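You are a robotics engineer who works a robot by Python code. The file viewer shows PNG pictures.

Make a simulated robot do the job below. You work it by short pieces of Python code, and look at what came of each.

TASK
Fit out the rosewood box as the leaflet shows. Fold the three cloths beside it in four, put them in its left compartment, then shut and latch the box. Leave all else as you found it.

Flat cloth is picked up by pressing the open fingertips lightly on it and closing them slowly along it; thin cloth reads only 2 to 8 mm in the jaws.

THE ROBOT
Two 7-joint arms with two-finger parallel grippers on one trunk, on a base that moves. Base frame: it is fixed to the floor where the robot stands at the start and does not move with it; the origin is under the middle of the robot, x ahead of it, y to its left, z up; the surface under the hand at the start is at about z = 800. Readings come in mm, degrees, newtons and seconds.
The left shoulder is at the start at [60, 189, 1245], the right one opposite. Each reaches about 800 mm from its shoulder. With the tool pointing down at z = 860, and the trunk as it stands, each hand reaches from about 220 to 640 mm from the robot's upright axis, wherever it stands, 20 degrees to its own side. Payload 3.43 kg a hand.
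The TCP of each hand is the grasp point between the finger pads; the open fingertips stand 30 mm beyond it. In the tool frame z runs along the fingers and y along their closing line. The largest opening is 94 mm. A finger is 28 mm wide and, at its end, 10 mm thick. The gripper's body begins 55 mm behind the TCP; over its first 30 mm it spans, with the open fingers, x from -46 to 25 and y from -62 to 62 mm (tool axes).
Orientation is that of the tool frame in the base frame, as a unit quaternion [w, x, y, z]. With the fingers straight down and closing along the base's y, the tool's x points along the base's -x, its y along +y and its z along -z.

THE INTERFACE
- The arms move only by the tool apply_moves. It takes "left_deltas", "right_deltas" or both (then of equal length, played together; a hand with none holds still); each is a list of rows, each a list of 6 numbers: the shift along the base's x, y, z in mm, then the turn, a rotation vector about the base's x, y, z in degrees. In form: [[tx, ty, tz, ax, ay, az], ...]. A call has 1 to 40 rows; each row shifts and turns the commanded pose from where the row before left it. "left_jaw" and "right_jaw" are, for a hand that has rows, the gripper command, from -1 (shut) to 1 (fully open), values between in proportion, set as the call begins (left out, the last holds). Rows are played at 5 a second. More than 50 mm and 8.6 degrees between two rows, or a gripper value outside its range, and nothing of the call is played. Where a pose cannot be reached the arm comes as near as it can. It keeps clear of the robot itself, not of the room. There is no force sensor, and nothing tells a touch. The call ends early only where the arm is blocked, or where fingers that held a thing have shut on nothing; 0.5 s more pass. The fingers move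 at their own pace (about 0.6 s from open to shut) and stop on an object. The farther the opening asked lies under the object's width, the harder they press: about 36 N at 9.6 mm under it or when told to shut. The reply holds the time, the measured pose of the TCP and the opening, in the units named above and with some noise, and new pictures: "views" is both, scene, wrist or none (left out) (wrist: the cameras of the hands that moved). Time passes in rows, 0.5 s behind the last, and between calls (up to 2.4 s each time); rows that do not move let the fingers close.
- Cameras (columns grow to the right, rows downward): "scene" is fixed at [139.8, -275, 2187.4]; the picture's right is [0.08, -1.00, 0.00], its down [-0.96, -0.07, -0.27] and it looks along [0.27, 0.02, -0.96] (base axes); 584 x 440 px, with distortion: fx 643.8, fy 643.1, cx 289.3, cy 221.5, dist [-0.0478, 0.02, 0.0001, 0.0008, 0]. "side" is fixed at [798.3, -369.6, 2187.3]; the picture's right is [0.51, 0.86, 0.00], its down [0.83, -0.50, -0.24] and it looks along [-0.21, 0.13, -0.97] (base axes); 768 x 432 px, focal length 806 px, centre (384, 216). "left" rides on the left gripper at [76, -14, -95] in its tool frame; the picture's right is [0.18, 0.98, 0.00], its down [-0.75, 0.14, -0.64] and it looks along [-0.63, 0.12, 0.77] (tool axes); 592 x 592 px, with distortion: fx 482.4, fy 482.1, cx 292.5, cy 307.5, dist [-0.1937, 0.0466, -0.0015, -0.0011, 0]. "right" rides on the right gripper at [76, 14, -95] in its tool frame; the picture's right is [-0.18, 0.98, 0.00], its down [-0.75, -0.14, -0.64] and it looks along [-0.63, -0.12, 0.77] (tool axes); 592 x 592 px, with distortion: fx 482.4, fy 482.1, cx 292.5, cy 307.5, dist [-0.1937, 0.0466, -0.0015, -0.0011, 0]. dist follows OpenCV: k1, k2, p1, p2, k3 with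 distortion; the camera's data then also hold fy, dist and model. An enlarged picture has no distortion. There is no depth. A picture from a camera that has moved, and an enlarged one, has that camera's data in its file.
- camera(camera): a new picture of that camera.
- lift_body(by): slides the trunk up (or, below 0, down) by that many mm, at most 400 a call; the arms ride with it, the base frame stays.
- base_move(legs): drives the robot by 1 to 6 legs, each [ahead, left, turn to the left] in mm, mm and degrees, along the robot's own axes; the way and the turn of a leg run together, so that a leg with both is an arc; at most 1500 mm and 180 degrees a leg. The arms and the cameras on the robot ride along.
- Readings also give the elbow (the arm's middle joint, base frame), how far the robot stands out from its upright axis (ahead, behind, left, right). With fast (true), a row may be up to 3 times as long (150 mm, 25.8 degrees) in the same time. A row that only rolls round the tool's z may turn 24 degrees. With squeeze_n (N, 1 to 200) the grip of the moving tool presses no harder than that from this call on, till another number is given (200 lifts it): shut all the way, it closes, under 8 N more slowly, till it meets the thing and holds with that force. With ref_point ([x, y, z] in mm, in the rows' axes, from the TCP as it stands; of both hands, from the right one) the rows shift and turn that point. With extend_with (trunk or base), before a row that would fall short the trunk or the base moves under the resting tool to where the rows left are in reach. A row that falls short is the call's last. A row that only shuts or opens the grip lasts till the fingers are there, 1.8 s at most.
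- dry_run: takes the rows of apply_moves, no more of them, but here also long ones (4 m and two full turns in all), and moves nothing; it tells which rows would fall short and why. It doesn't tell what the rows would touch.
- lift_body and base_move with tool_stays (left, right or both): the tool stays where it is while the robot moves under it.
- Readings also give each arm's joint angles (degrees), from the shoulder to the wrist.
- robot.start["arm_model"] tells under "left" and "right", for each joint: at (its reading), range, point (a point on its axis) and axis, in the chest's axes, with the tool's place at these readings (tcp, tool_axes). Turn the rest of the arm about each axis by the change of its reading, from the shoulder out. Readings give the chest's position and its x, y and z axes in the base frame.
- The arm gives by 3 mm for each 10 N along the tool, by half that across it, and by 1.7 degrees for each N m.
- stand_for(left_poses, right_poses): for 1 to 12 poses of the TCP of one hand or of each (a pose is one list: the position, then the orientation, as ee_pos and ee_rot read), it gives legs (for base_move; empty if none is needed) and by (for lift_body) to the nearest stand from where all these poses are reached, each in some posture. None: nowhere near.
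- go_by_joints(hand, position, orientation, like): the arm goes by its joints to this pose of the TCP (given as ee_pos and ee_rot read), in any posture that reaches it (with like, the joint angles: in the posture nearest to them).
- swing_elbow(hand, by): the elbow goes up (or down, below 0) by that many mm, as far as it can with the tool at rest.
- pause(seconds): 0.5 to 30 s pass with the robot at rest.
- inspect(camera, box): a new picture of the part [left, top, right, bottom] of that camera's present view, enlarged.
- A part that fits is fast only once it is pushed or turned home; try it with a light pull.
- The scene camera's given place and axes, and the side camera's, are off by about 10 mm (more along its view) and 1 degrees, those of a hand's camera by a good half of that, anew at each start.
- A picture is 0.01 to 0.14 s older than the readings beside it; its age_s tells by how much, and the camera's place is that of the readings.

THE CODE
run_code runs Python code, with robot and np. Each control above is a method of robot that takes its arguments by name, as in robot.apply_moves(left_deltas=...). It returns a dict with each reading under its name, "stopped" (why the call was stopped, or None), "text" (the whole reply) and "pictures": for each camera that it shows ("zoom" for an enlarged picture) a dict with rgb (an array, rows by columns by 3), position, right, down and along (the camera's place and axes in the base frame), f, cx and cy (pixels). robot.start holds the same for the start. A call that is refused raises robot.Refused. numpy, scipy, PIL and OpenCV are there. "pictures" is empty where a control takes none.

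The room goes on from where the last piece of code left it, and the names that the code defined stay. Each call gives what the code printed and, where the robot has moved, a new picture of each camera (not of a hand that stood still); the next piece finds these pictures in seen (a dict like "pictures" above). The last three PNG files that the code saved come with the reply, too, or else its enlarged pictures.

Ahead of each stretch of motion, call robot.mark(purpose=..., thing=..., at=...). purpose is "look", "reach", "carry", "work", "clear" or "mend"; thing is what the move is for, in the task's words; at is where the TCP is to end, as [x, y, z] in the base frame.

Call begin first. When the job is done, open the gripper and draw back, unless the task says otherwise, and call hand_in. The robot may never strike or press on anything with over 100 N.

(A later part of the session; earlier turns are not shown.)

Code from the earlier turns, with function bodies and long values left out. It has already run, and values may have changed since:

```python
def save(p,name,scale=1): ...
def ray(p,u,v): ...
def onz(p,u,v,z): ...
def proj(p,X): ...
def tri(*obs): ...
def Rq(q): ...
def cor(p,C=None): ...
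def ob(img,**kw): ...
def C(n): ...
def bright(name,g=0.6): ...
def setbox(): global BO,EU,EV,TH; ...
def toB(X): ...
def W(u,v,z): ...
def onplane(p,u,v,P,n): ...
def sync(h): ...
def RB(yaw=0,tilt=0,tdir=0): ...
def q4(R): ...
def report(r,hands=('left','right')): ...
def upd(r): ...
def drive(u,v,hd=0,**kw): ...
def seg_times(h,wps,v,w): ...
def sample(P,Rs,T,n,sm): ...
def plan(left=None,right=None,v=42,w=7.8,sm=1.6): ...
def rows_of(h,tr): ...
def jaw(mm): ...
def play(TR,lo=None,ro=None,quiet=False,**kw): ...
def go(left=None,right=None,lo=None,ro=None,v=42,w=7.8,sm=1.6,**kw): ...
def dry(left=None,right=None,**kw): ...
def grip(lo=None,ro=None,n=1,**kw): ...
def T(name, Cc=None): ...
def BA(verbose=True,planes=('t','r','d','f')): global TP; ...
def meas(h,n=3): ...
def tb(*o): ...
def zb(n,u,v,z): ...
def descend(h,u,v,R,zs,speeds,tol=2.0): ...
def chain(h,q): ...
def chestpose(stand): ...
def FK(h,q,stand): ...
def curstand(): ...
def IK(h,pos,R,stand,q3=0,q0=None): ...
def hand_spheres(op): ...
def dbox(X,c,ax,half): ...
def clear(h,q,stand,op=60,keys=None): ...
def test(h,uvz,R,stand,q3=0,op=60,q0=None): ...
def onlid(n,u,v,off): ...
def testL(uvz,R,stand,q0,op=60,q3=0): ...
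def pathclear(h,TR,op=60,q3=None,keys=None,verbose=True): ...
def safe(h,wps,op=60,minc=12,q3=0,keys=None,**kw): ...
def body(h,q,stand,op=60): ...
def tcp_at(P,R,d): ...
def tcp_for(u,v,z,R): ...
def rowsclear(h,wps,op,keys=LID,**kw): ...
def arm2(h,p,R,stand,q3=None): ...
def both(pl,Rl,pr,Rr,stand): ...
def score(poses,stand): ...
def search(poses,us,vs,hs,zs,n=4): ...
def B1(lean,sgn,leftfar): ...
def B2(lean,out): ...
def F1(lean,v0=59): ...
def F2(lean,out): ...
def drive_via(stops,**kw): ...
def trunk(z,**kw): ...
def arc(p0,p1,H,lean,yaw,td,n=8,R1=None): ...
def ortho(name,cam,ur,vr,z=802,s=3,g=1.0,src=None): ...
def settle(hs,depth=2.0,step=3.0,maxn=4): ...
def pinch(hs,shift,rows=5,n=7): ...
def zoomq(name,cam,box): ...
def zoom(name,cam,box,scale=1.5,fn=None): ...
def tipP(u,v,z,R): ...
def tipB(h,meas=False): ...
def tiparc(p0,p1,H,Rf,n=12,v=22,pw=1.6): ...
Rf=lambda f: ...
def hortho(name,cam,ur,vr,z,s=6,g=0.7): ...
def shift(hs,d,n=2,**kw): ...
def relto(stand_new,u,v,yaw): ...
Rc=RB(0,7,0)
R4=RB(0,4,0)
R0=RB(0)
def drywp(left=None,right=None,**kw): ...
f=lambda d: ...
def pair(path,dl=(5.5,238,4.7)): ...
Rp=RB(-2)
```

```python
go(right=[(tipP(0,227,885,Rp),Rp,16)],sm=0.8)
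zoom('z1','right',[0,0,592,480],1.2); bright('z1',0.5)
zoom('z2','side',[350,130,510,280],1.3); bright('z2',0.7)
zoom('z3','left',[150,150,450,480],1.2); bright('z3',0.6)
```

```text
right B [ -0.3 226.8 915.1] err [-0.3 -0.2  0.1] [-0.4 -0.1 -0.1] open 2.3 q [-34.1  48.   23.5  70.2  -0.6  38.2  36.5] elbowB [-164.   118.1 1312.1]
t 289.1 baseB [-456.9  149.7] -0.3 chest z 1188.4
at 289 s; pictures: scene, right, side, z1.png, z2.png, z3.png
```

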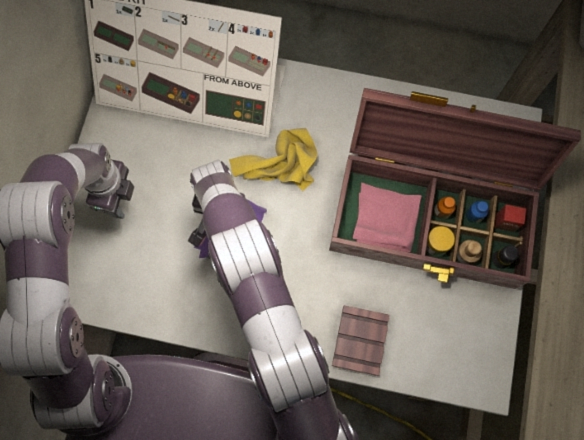

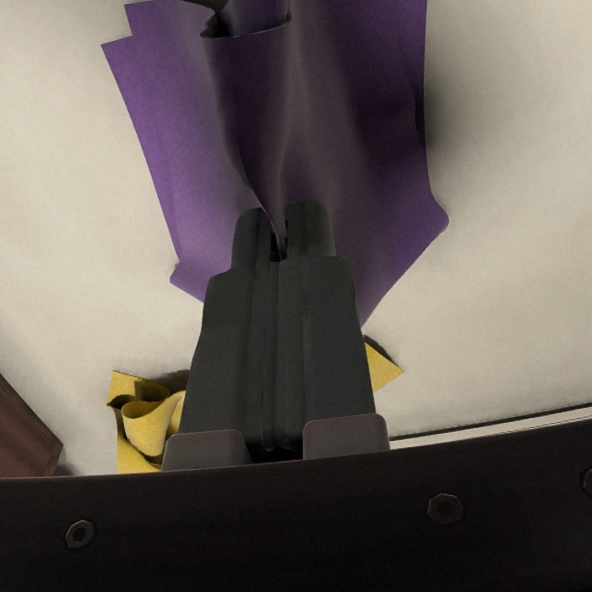

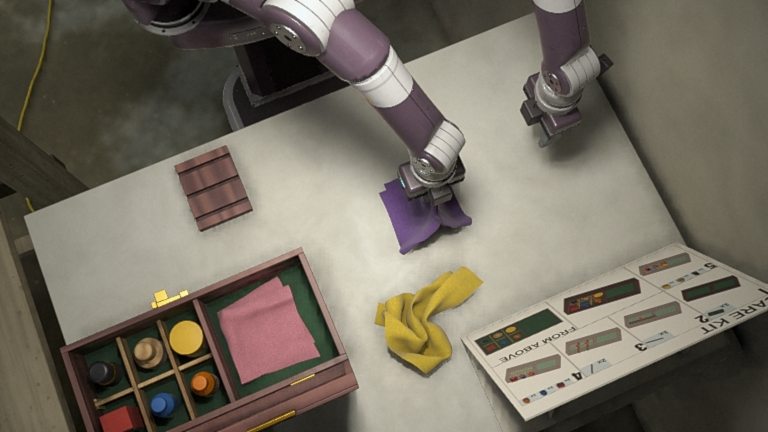

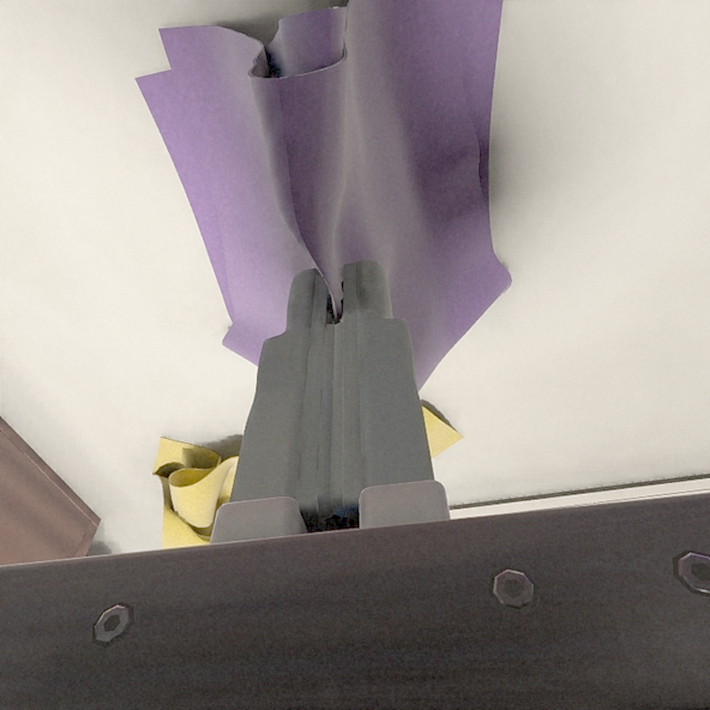

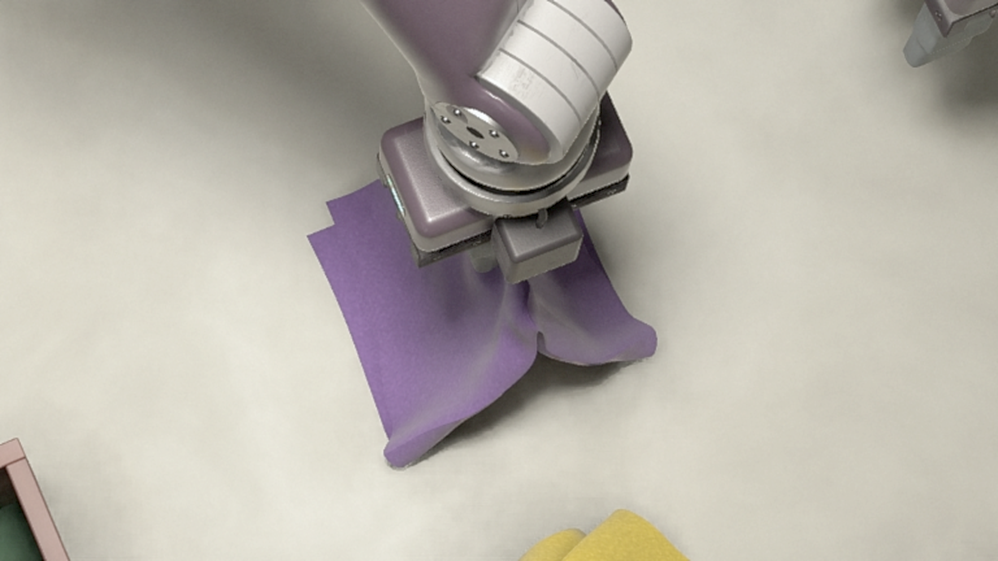

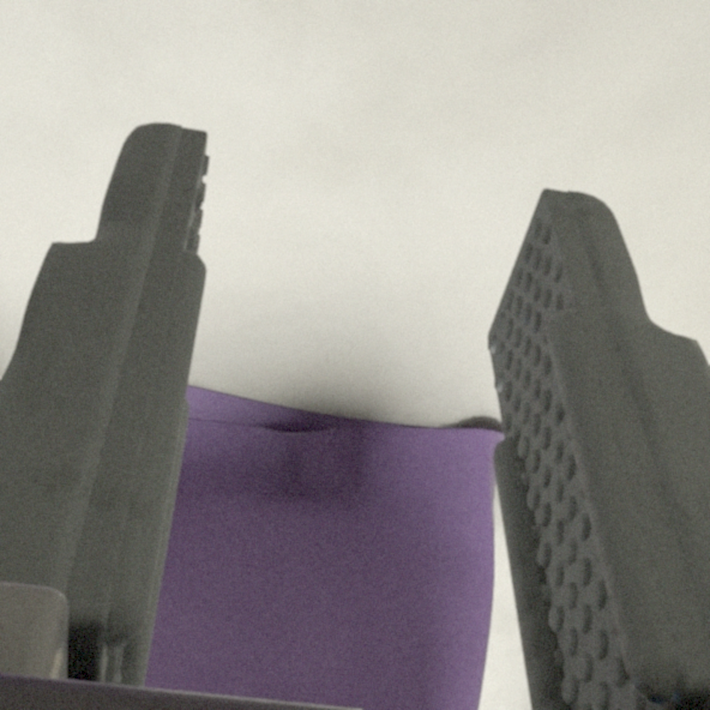

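```python
wp=[(tipP(0,227,935,Rp),Rp,18),(tipP(40,160,984,R4),R4,26),(tipP(99,62,990,Rc),Rc,24),(tipP(99,22,966,R4),R4,18),(tipP(99,-20,947,R4),R4,18),(tipP(99,-52,910,R0),R0,16),(tipP(99,-76,882,R0),R0,12)]
if drywp(right=wp):
    robot.mark(purpose='carry',thing='purple cloth',at=[float(x) for x in tipP(99,-138,843,R0)])
    go(right=wp,sm=1.1)
    zoom('z1','side',[220,220,380,380],1.4); bright('z1',0.6)
    zoom('z2','right',[0,0,592,480],1.4); bright('z2',0.5)
```

```text
every row is in reach
right B [ 99.2 -77.1 911.9] err [ 0.  -1.1 -0.1] [-0.4 -0.1  0.1] open 2.3 q [ 4.3 52.5 21.  64.7 -0.4 41.6 -4.2] elbowB [-108.9  -60.2 1297.2]
t 294.5 baseB [-456.9  149.7] -0.3 chest z 1188.5
at 295 s; pictures: scene, right, side, z1.png, z2.png
```

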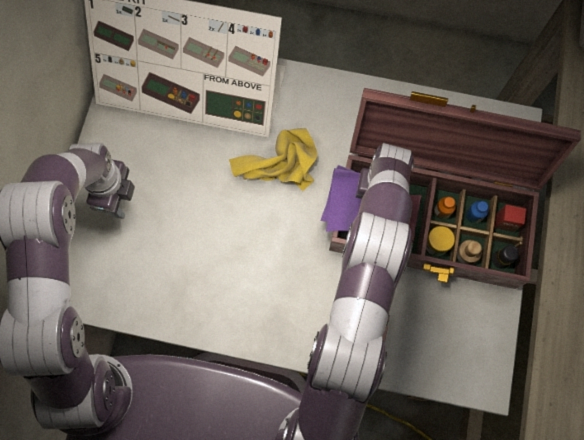

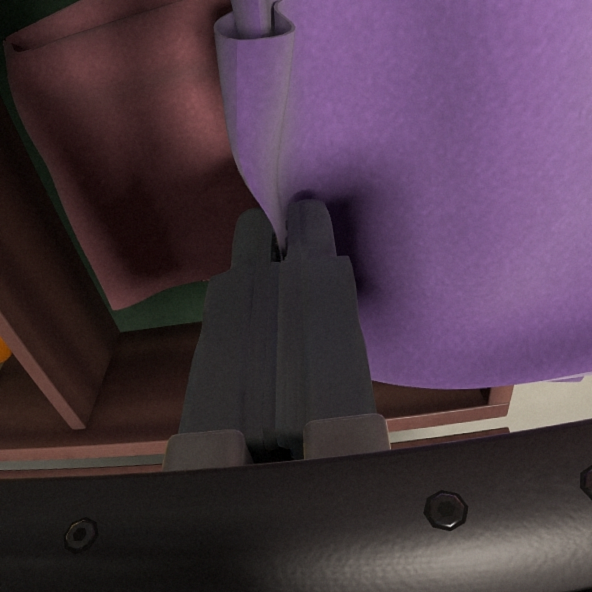

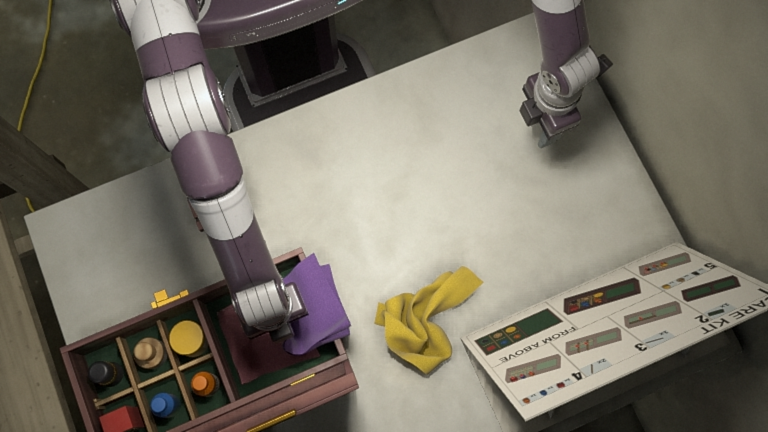

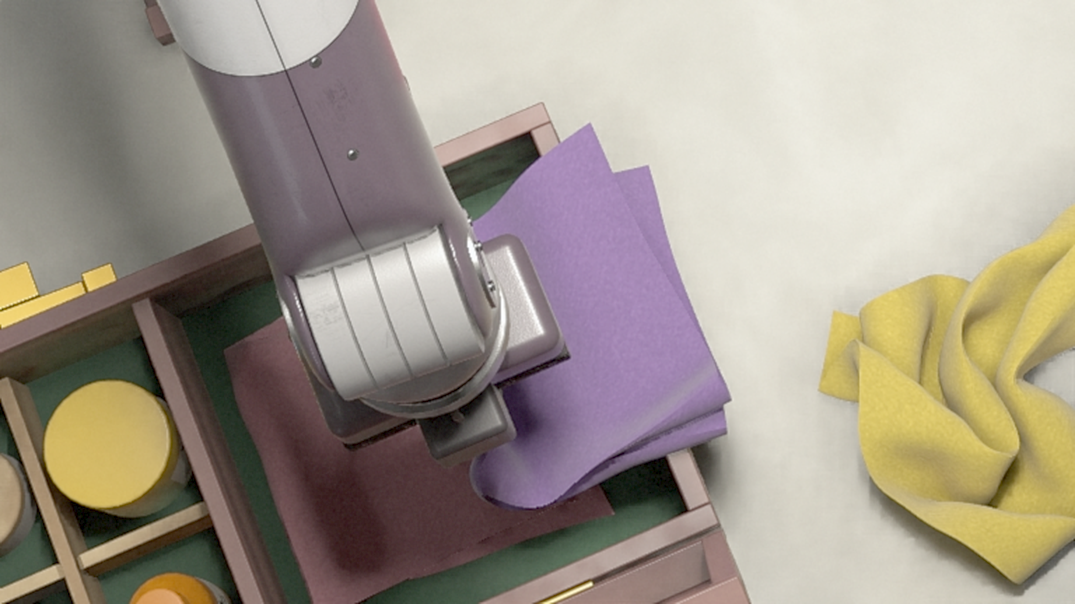

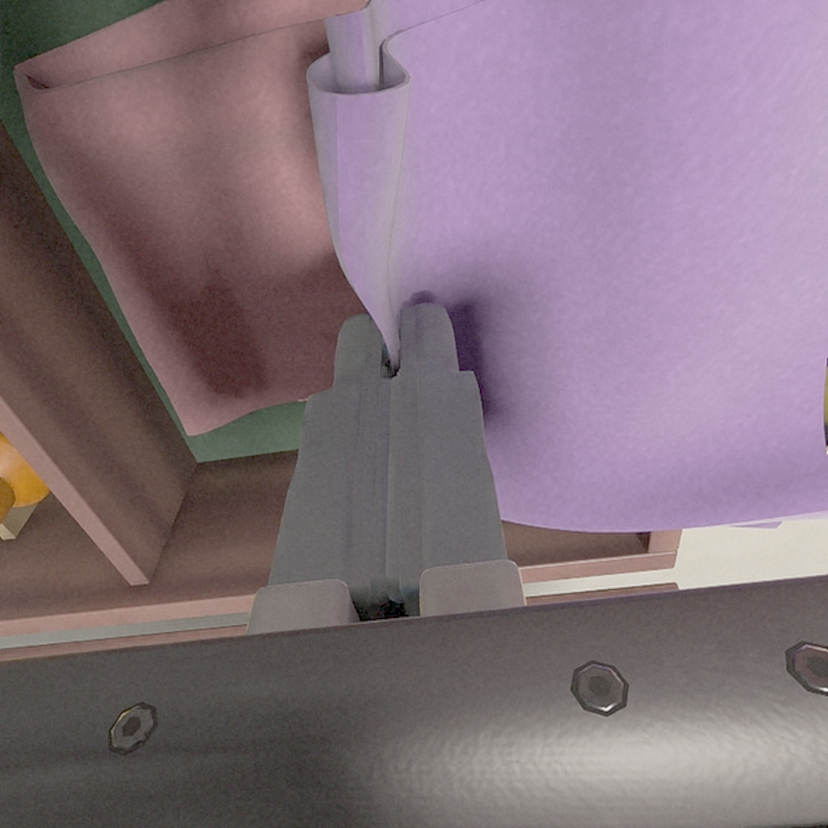

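```python
go(right=[(tipP(99,-104,877,R0),R0,7)],sm=0.8)
zoom('z1','side',[220,220,380,380],1.2); bright('z1',0.6)
```

```text
right B [  99.4 -104.6  906.6] err [ 0.4 -0.7 -0.4] [-0.4 -0.1  0.1] open 2.3 q [ 7.4 53.9 20.6 63.4 -0.4 41.8 -7.4] elbowB [-107.7  -76.  1291.2]
t 296.2 baseB [-456.9  149.7] -0.3 chest z 1188.5
at 296 s; pictures: scene, right, side, z1.png
```

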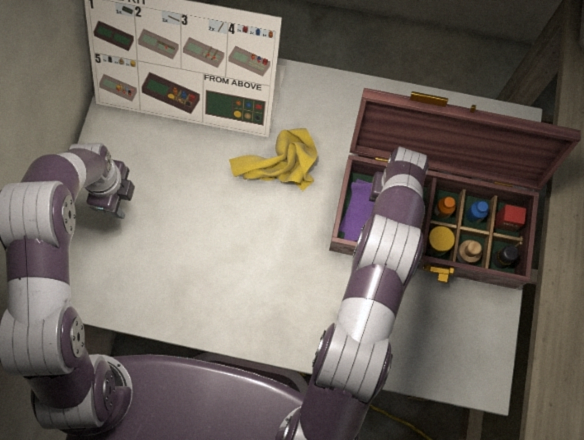

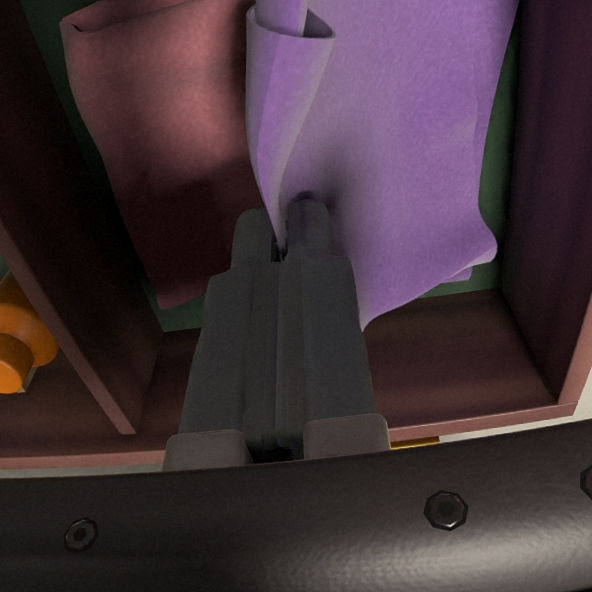

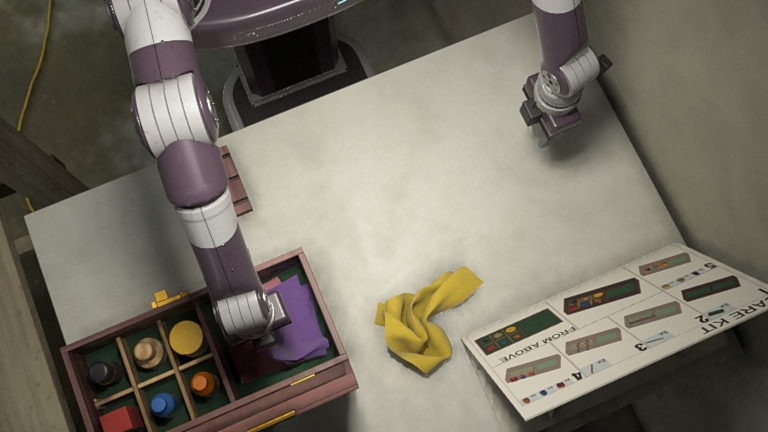

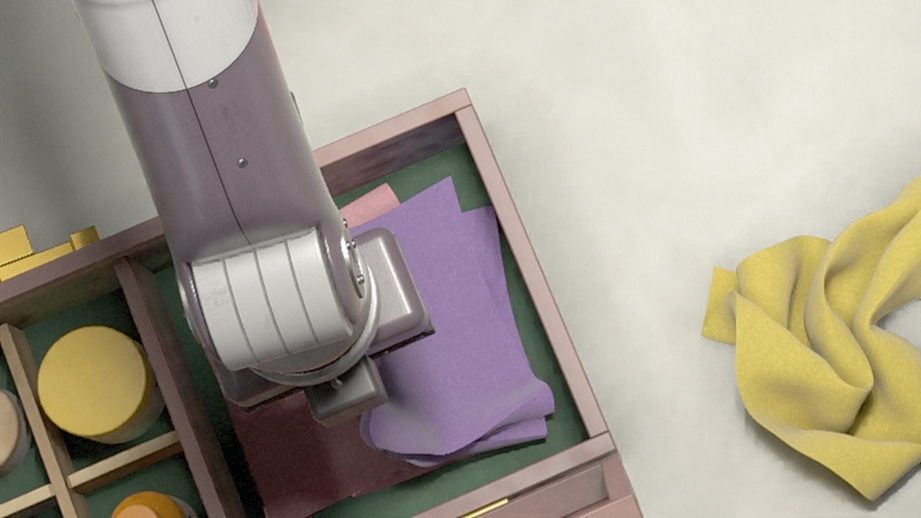

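```python
R15=RB(0,15,90); R8=RB(0,8,90)
go(right=[(tipP(99,-122,861,R8),R8,10),(tipP(99,-136,845,R15),R15,8)],sm=0.8)
zoom('z1','side',[220,220,380,380],1.2); bright('z1',0.6)
```

```text
right B [  98.9 -144.6  874.4] err [-0.2 -0.8  0.4] [-0.3 -0.2 -0. ] open 2.3 q [ 17.7  64.1  17.8  54.4  18.7  49.5 -30.8] elbowB [-106.5 -131.4 1246.1]
t 298.0 baseB [-456.9  149.7] -0.3 chest z 1188.3
at 298 s; pictures: scene, right, side, z1.png
```

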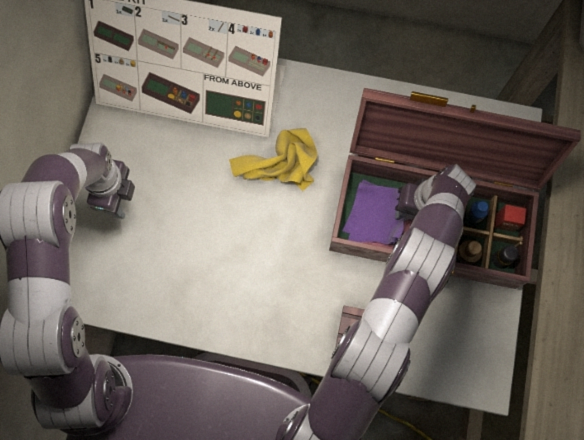

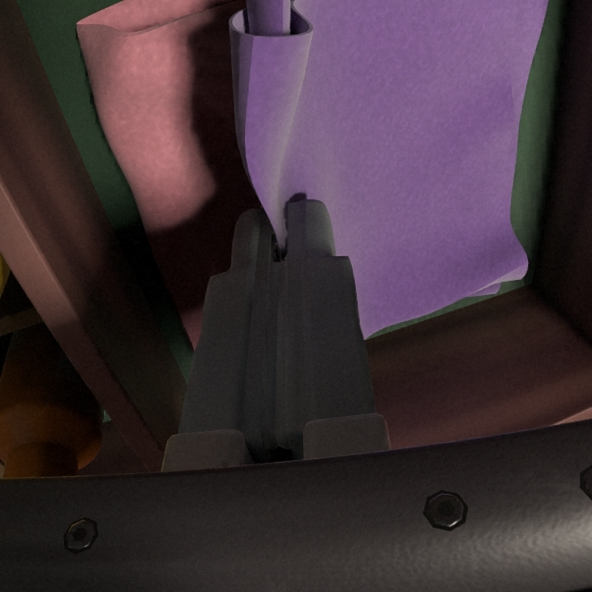

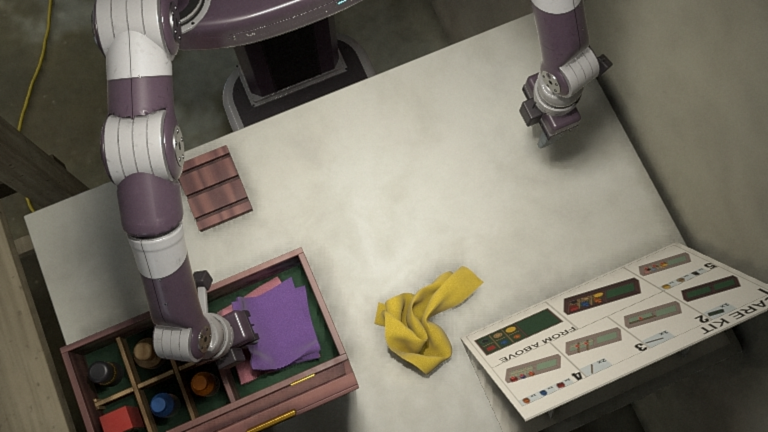

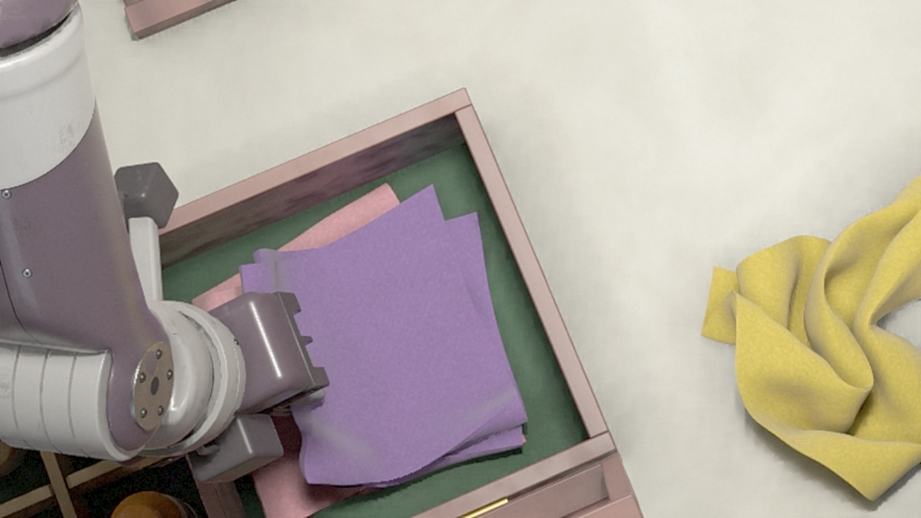

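```python
wp=[(tipP(99,-137,847,R15),R15,1.2),(tipP(99,-141,878,R8),R8,12),(tipP(88,-110,935,R4),R4,24),(tipP(60,0,965,R4),R4,32),(tipP(55,60,960,R4),R4,24)]
robot.mark(purpose='clear',thing='purple cloth',at=[float(x) for x in wp[-1][0]])
go(right=wp,ro=34,sm=0.8)
zoom('z1','side',[200,230,370,400],1.4); bright('z1',0.6)
ortho('o1','side',(40,300),(0,320),s=4,z=812)
ortho('o2','scene',(40,300),(0,320),s=4,z=812)
```

```text
right B [ 52.9  59.4 990.2] err [-0.1 -0.6  0.3] [ 0.  -0.1  0.1] open 34.5 q [-12.7  32.6  25.5  80.7  -1.5  37.1  13.6] elbowB [-162.7   14.5 1377. ]
t 302.2 baseB [-456.9  149.7] -0.3 chest z 1188.5
at 302 s; pictures: scene, right, side, z1.png, o1.png, o2.png
```

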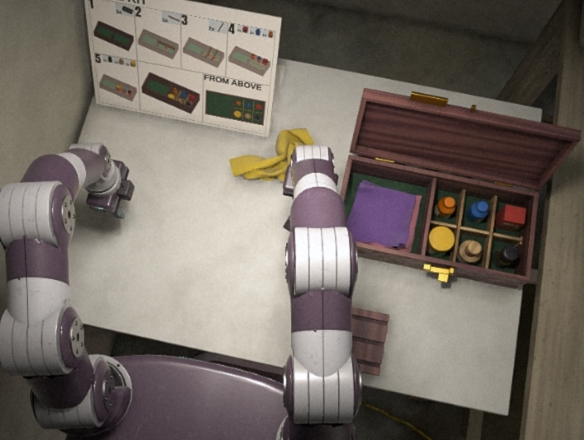

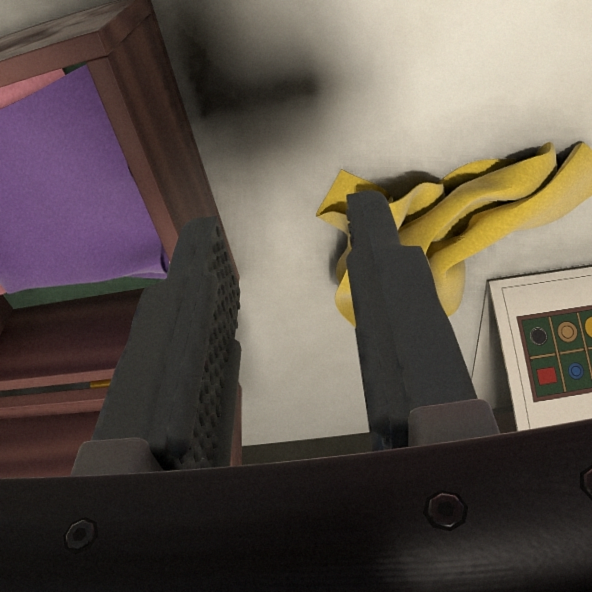

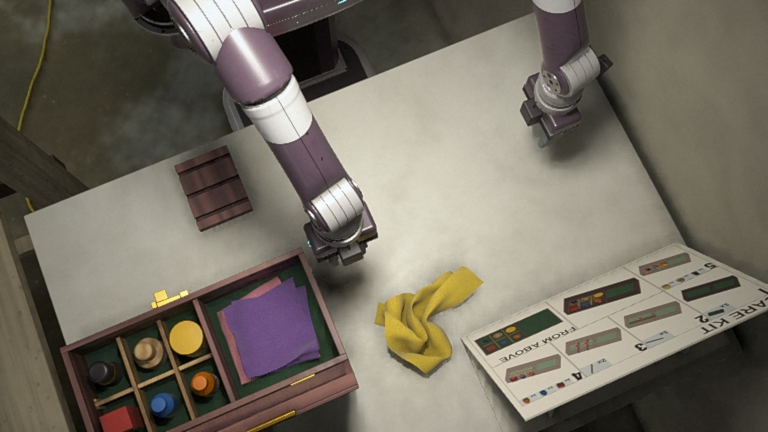

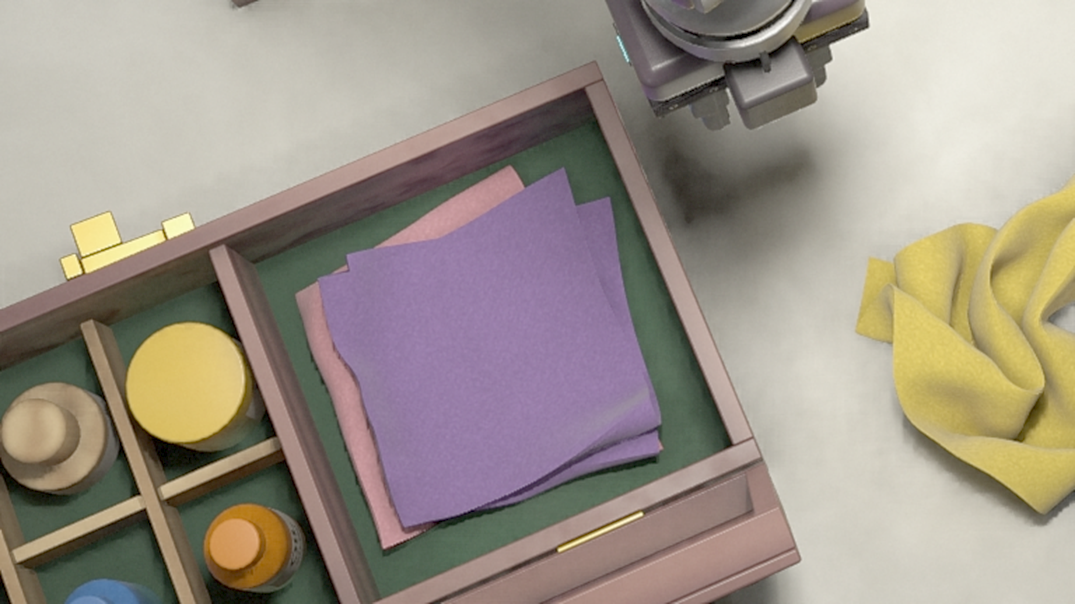

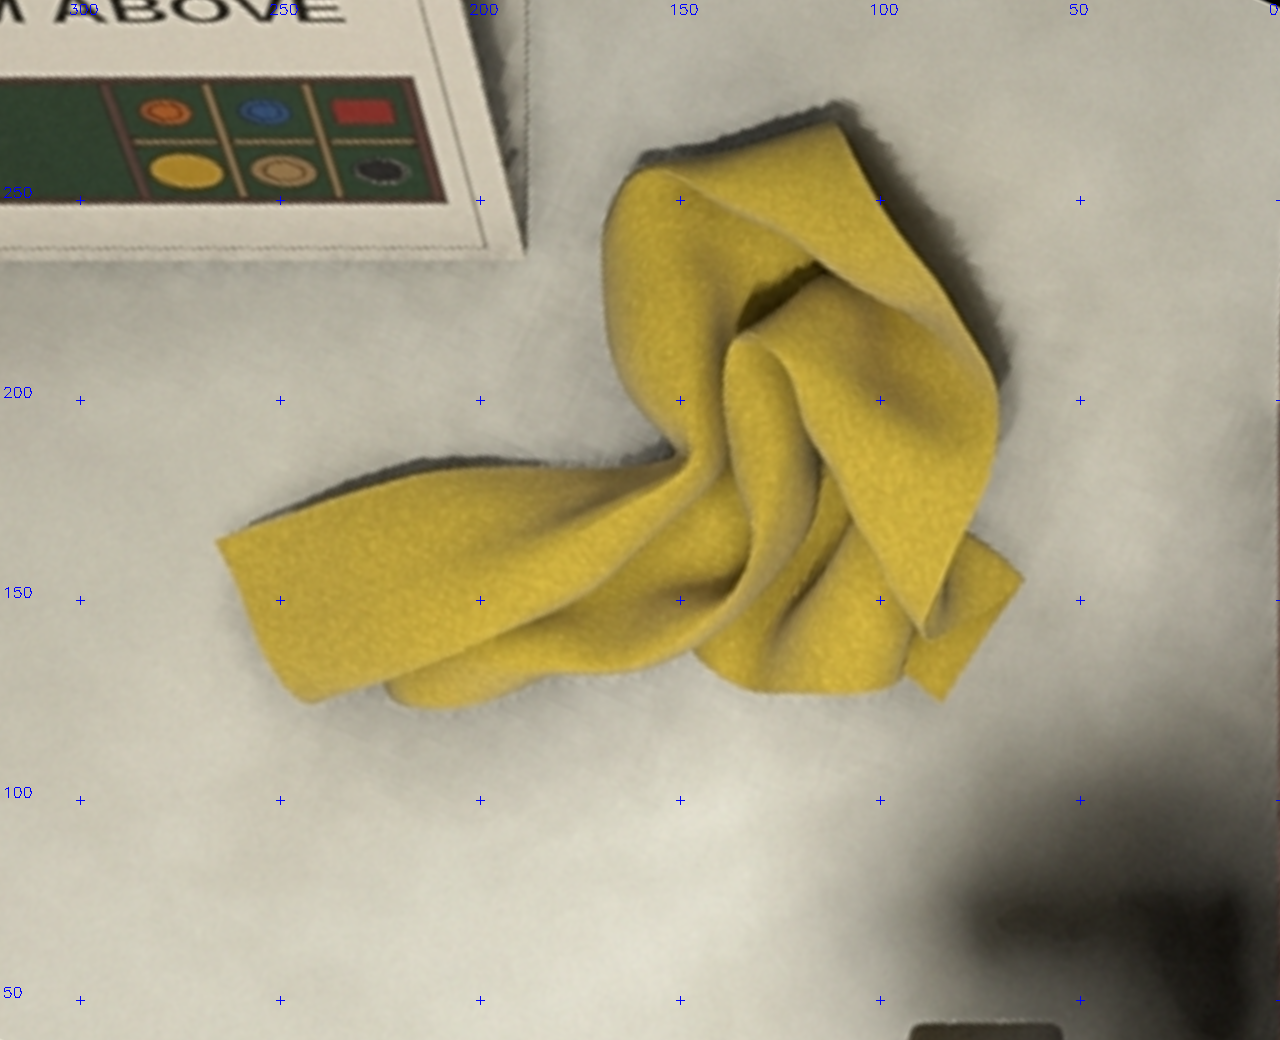

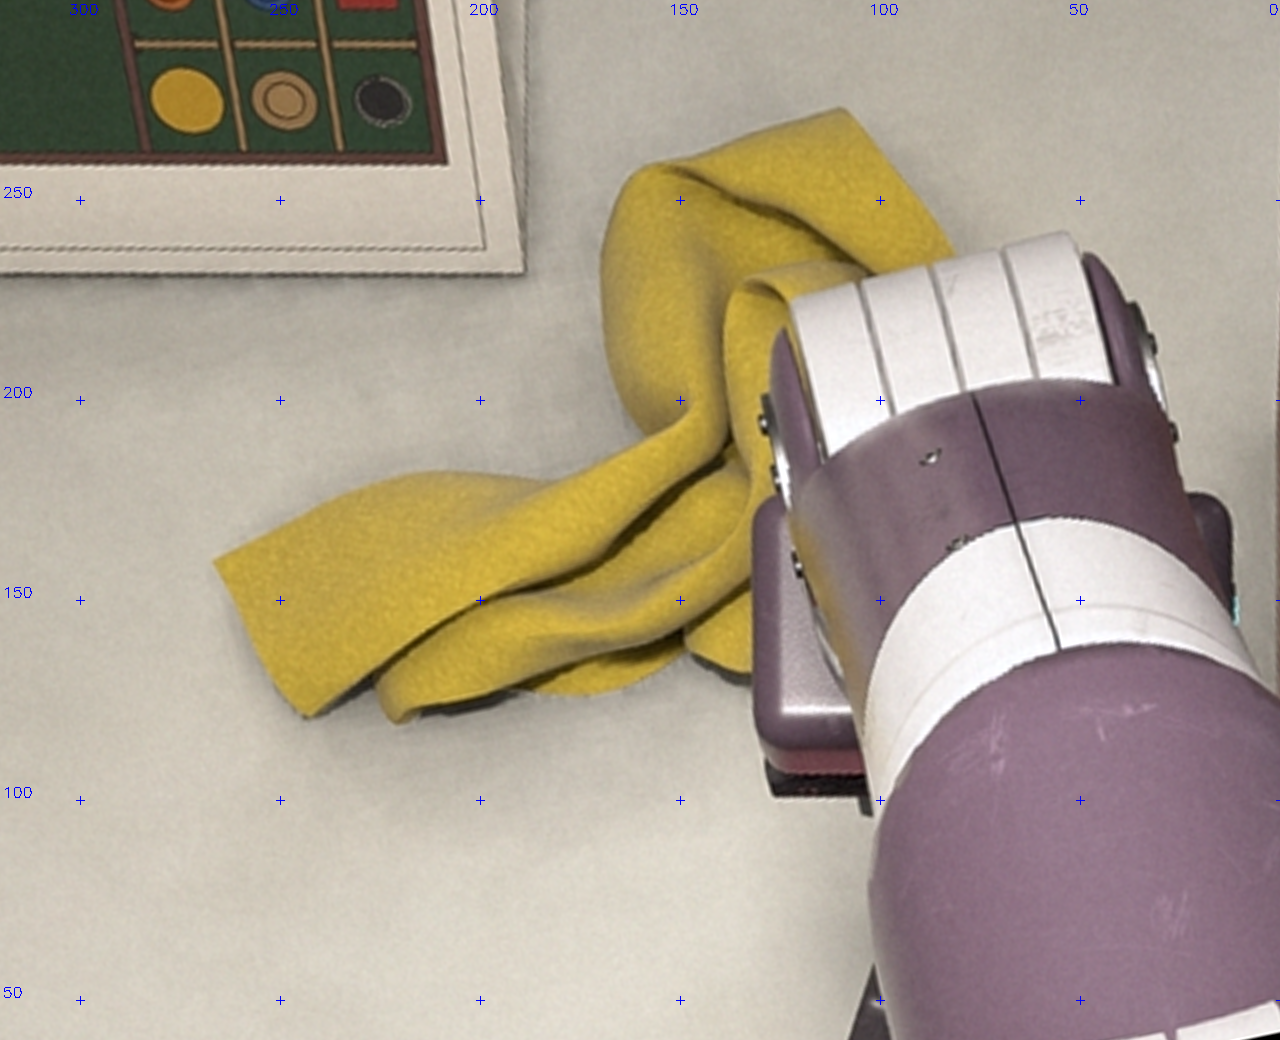

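```python
zoom('z1','right',[300,130,480,280],1.7); bright('z1',0.7)
zoom('z2','right',[412,110,592,290],1.7); bright('z2',0.7)
zoom('z3','left',[330,330,592,500],1.7); bright('z3',0.7)
```

```text
at 302 s; pictures: z1.png, z2.png, z3.png
```

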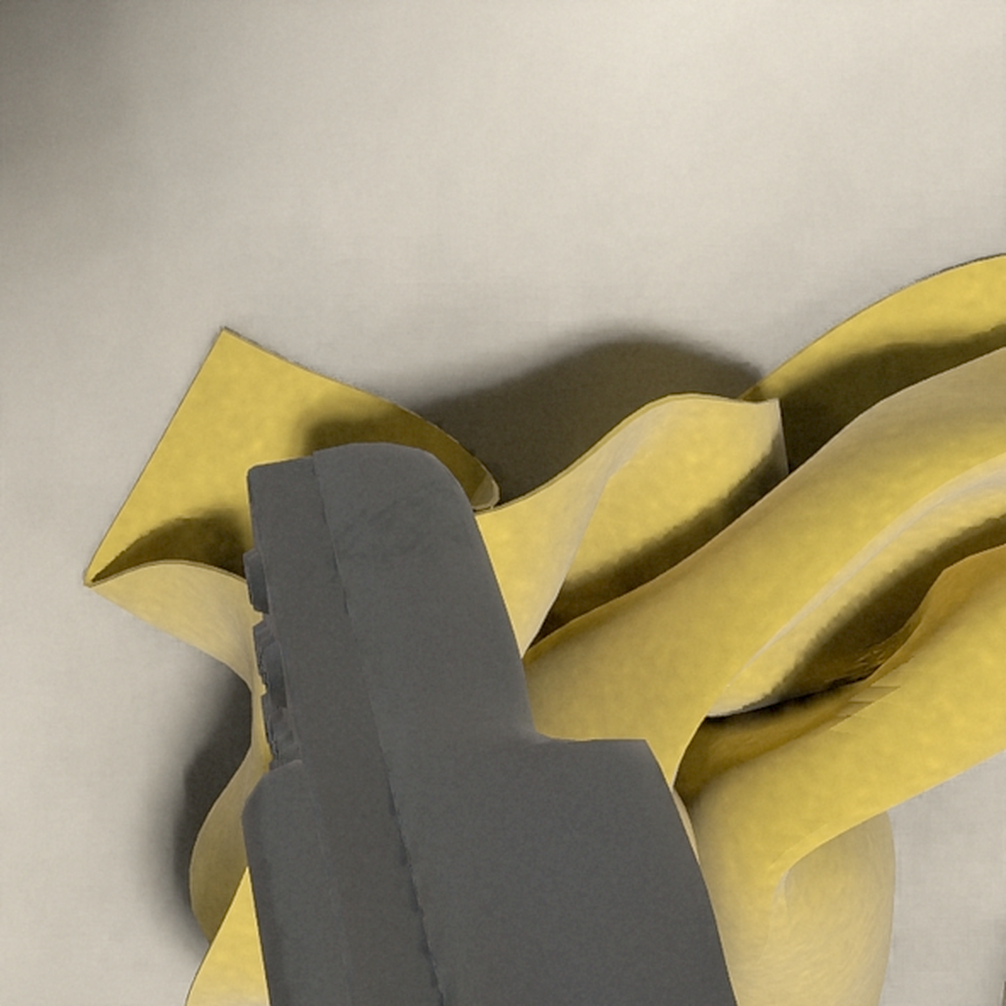

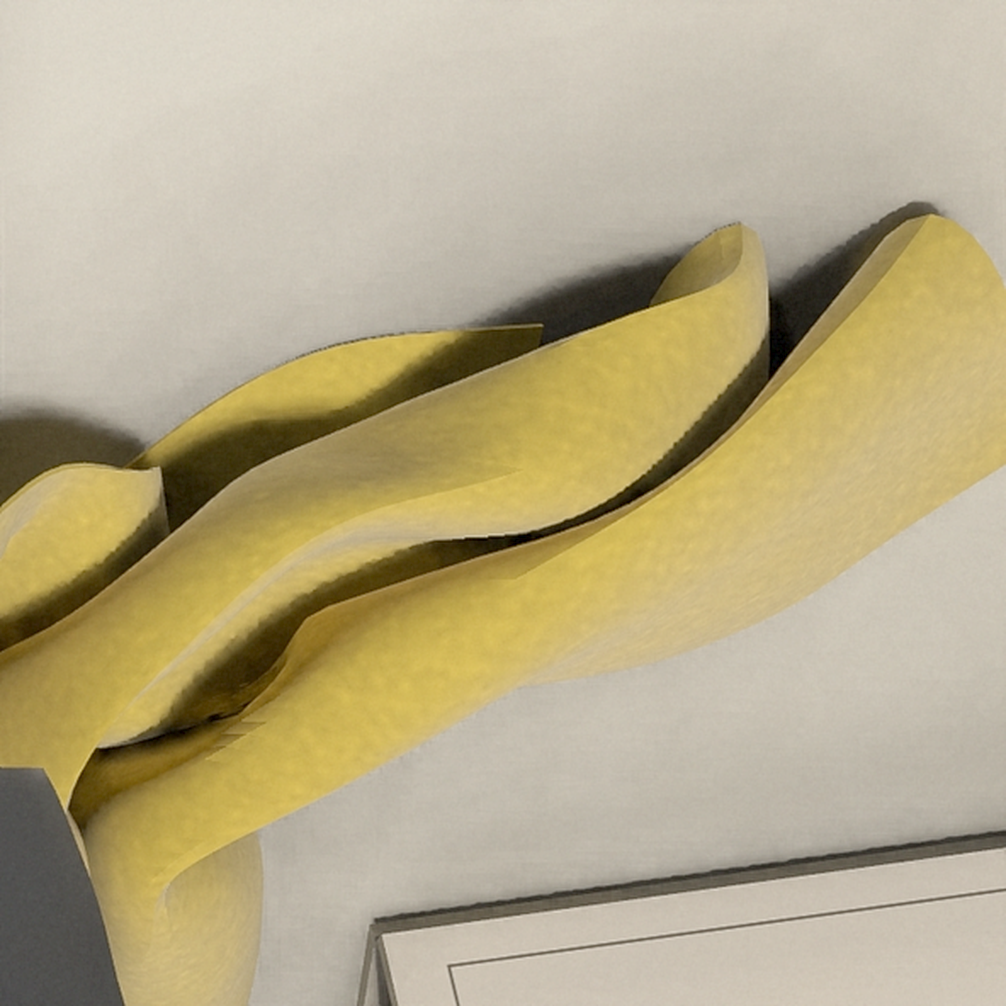

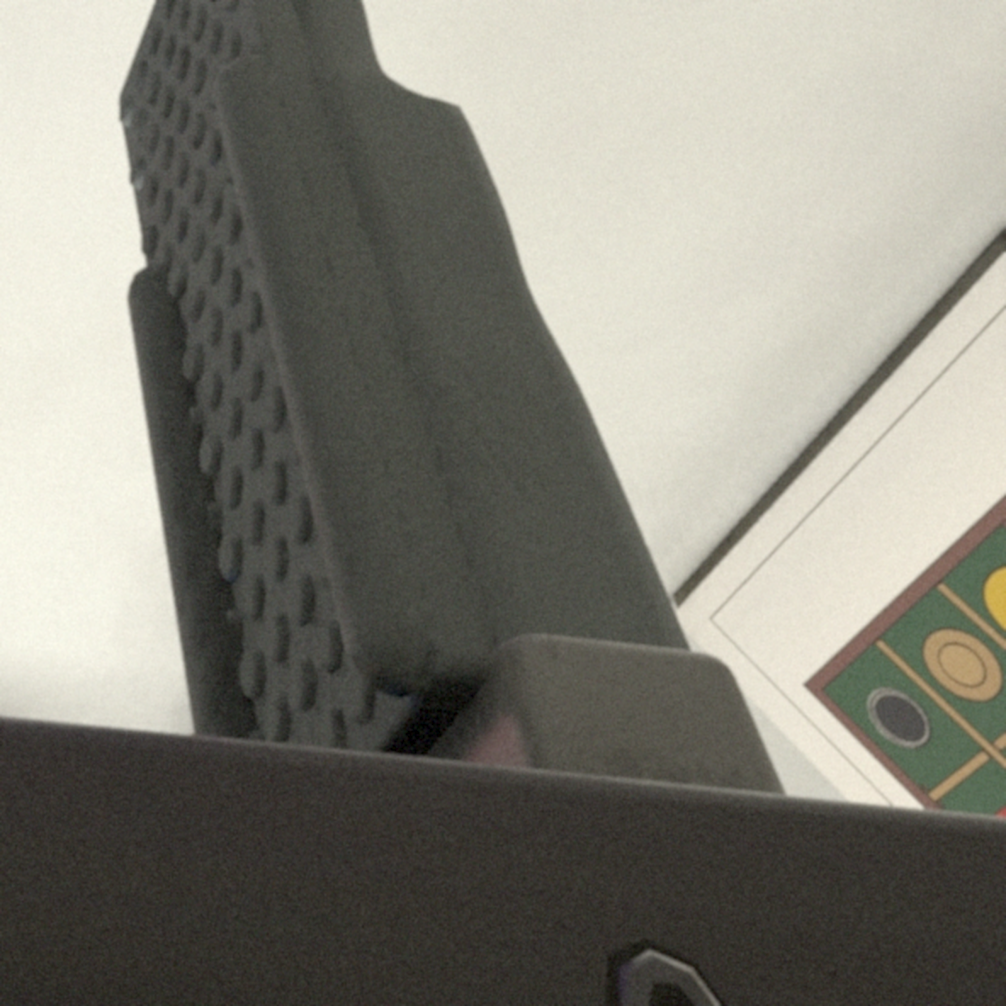

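```python
zoom('z1','side',[385,325,460,385],1.5); bright('z1',0.8)
zoom('z2','scene',[268,120,325,170],1.7); bright('z2',0.8)
zoom('z3','side',[368,280,440,345],1.5); bright('z3',0.8)
```

```text
at 302 s; pictures: z1.png, z2.png, z3.png
```

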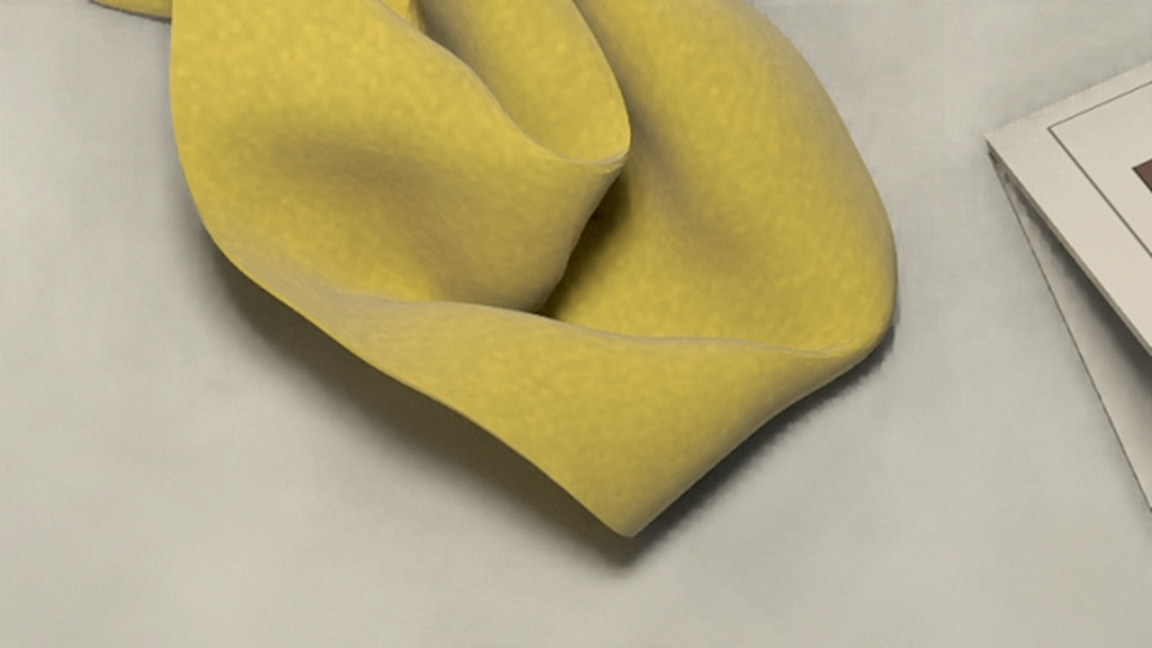

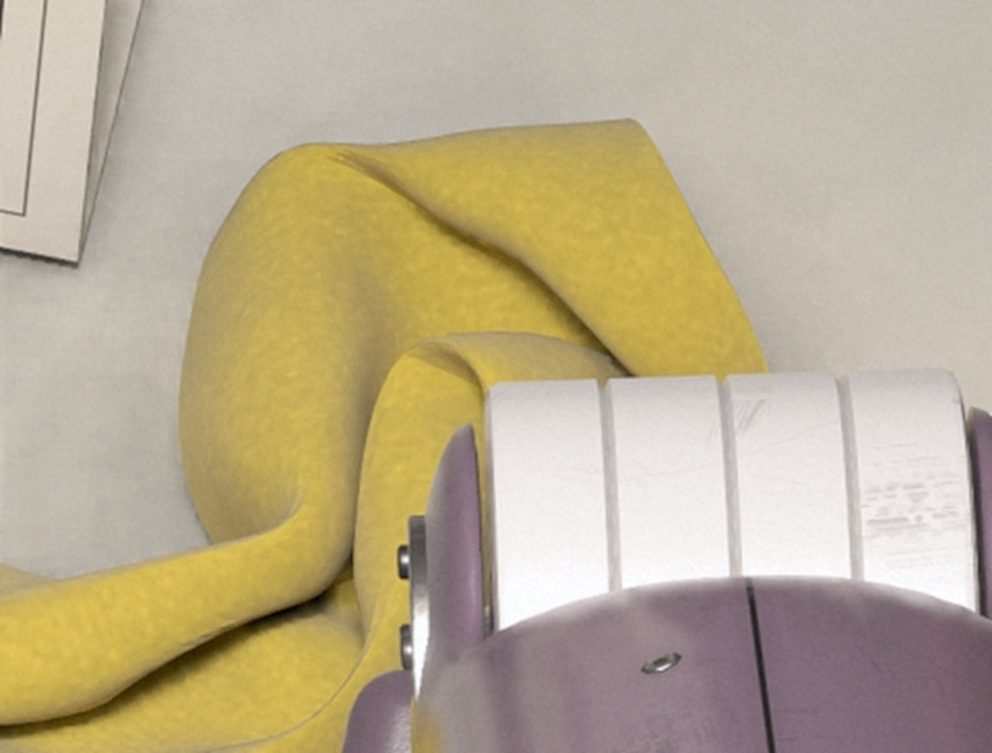

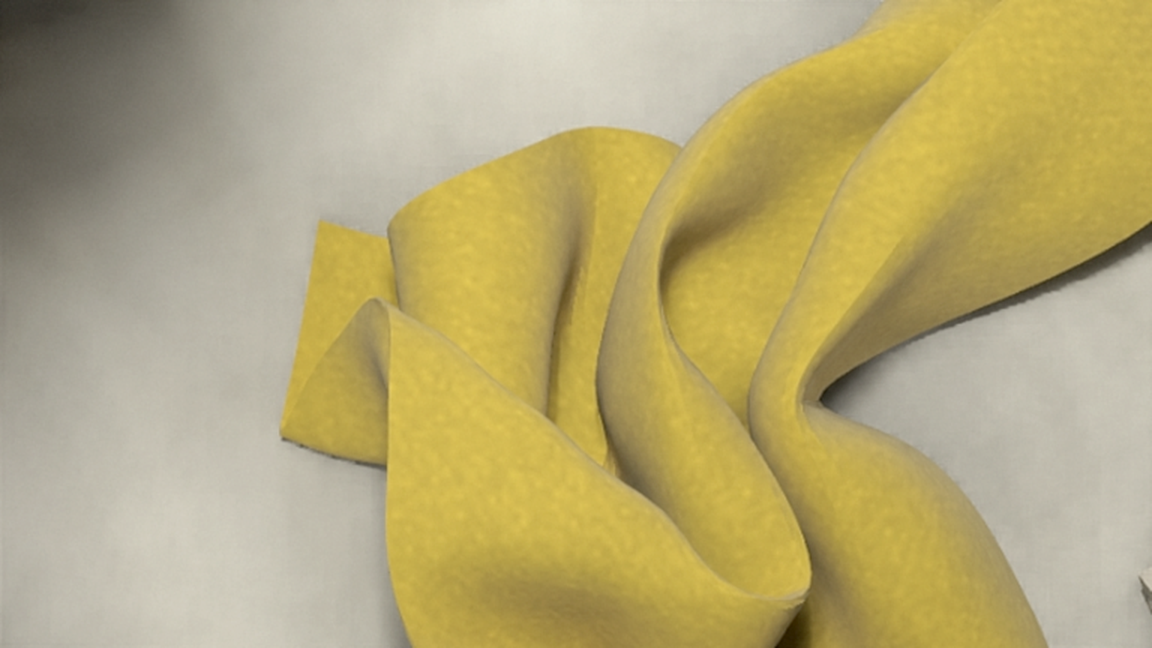

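```python
Ra=RB(-19)
L=[(tipP(70,340,905,RB(-50)),RB(-50),36),(tipP(145,250,862,Ra),Ra,28),(tipP(151,241,845,Ra),Ra,14)]
print(rowsclear('left',L,34))
if drywp(left=L):
    robot.mark(purpose='reach',thing='yellow cloth',at=[float(x) for x in tipP(152,240,806,Ra)])
    go(left=L,lo=32,sm=1.2)
    zoom('z1','left',[100,40,480,400],1.6); bright('z1',0.7)
    hortho('o1','left',(90,220),(170,310),808,s=6,g=0.7)
```

```text
89wa/ca 108wa/ca 131wa/ca 155wa/ca 181wa/ca 169le/ha 152le/ha 134le/ha 117le/ha 100le/ha 86le/ha 77le/ha 74le/ha
every row is in reach
[ 88.7 107.9 131.  155.4 181.1 169.2 151.8 134.2 116.8  99.6  85.6  76.9
  74. ]
every row is in reach
left B [150.6 240.8 874.5] err [-0.4 -0.1 -0.5] [0.1 0.1 0.3] open 32.0 q [-10.2  72.9  13.7  38.9  -0.1  54.5  -8.3] elbowB [ -87.9  284.  1210. ]
t 305.9 baseB [-456.9  149.7] -0.3 chest z 1188.4
at 306 s; pictures: scene, left, side, z1.png, o1.png
```

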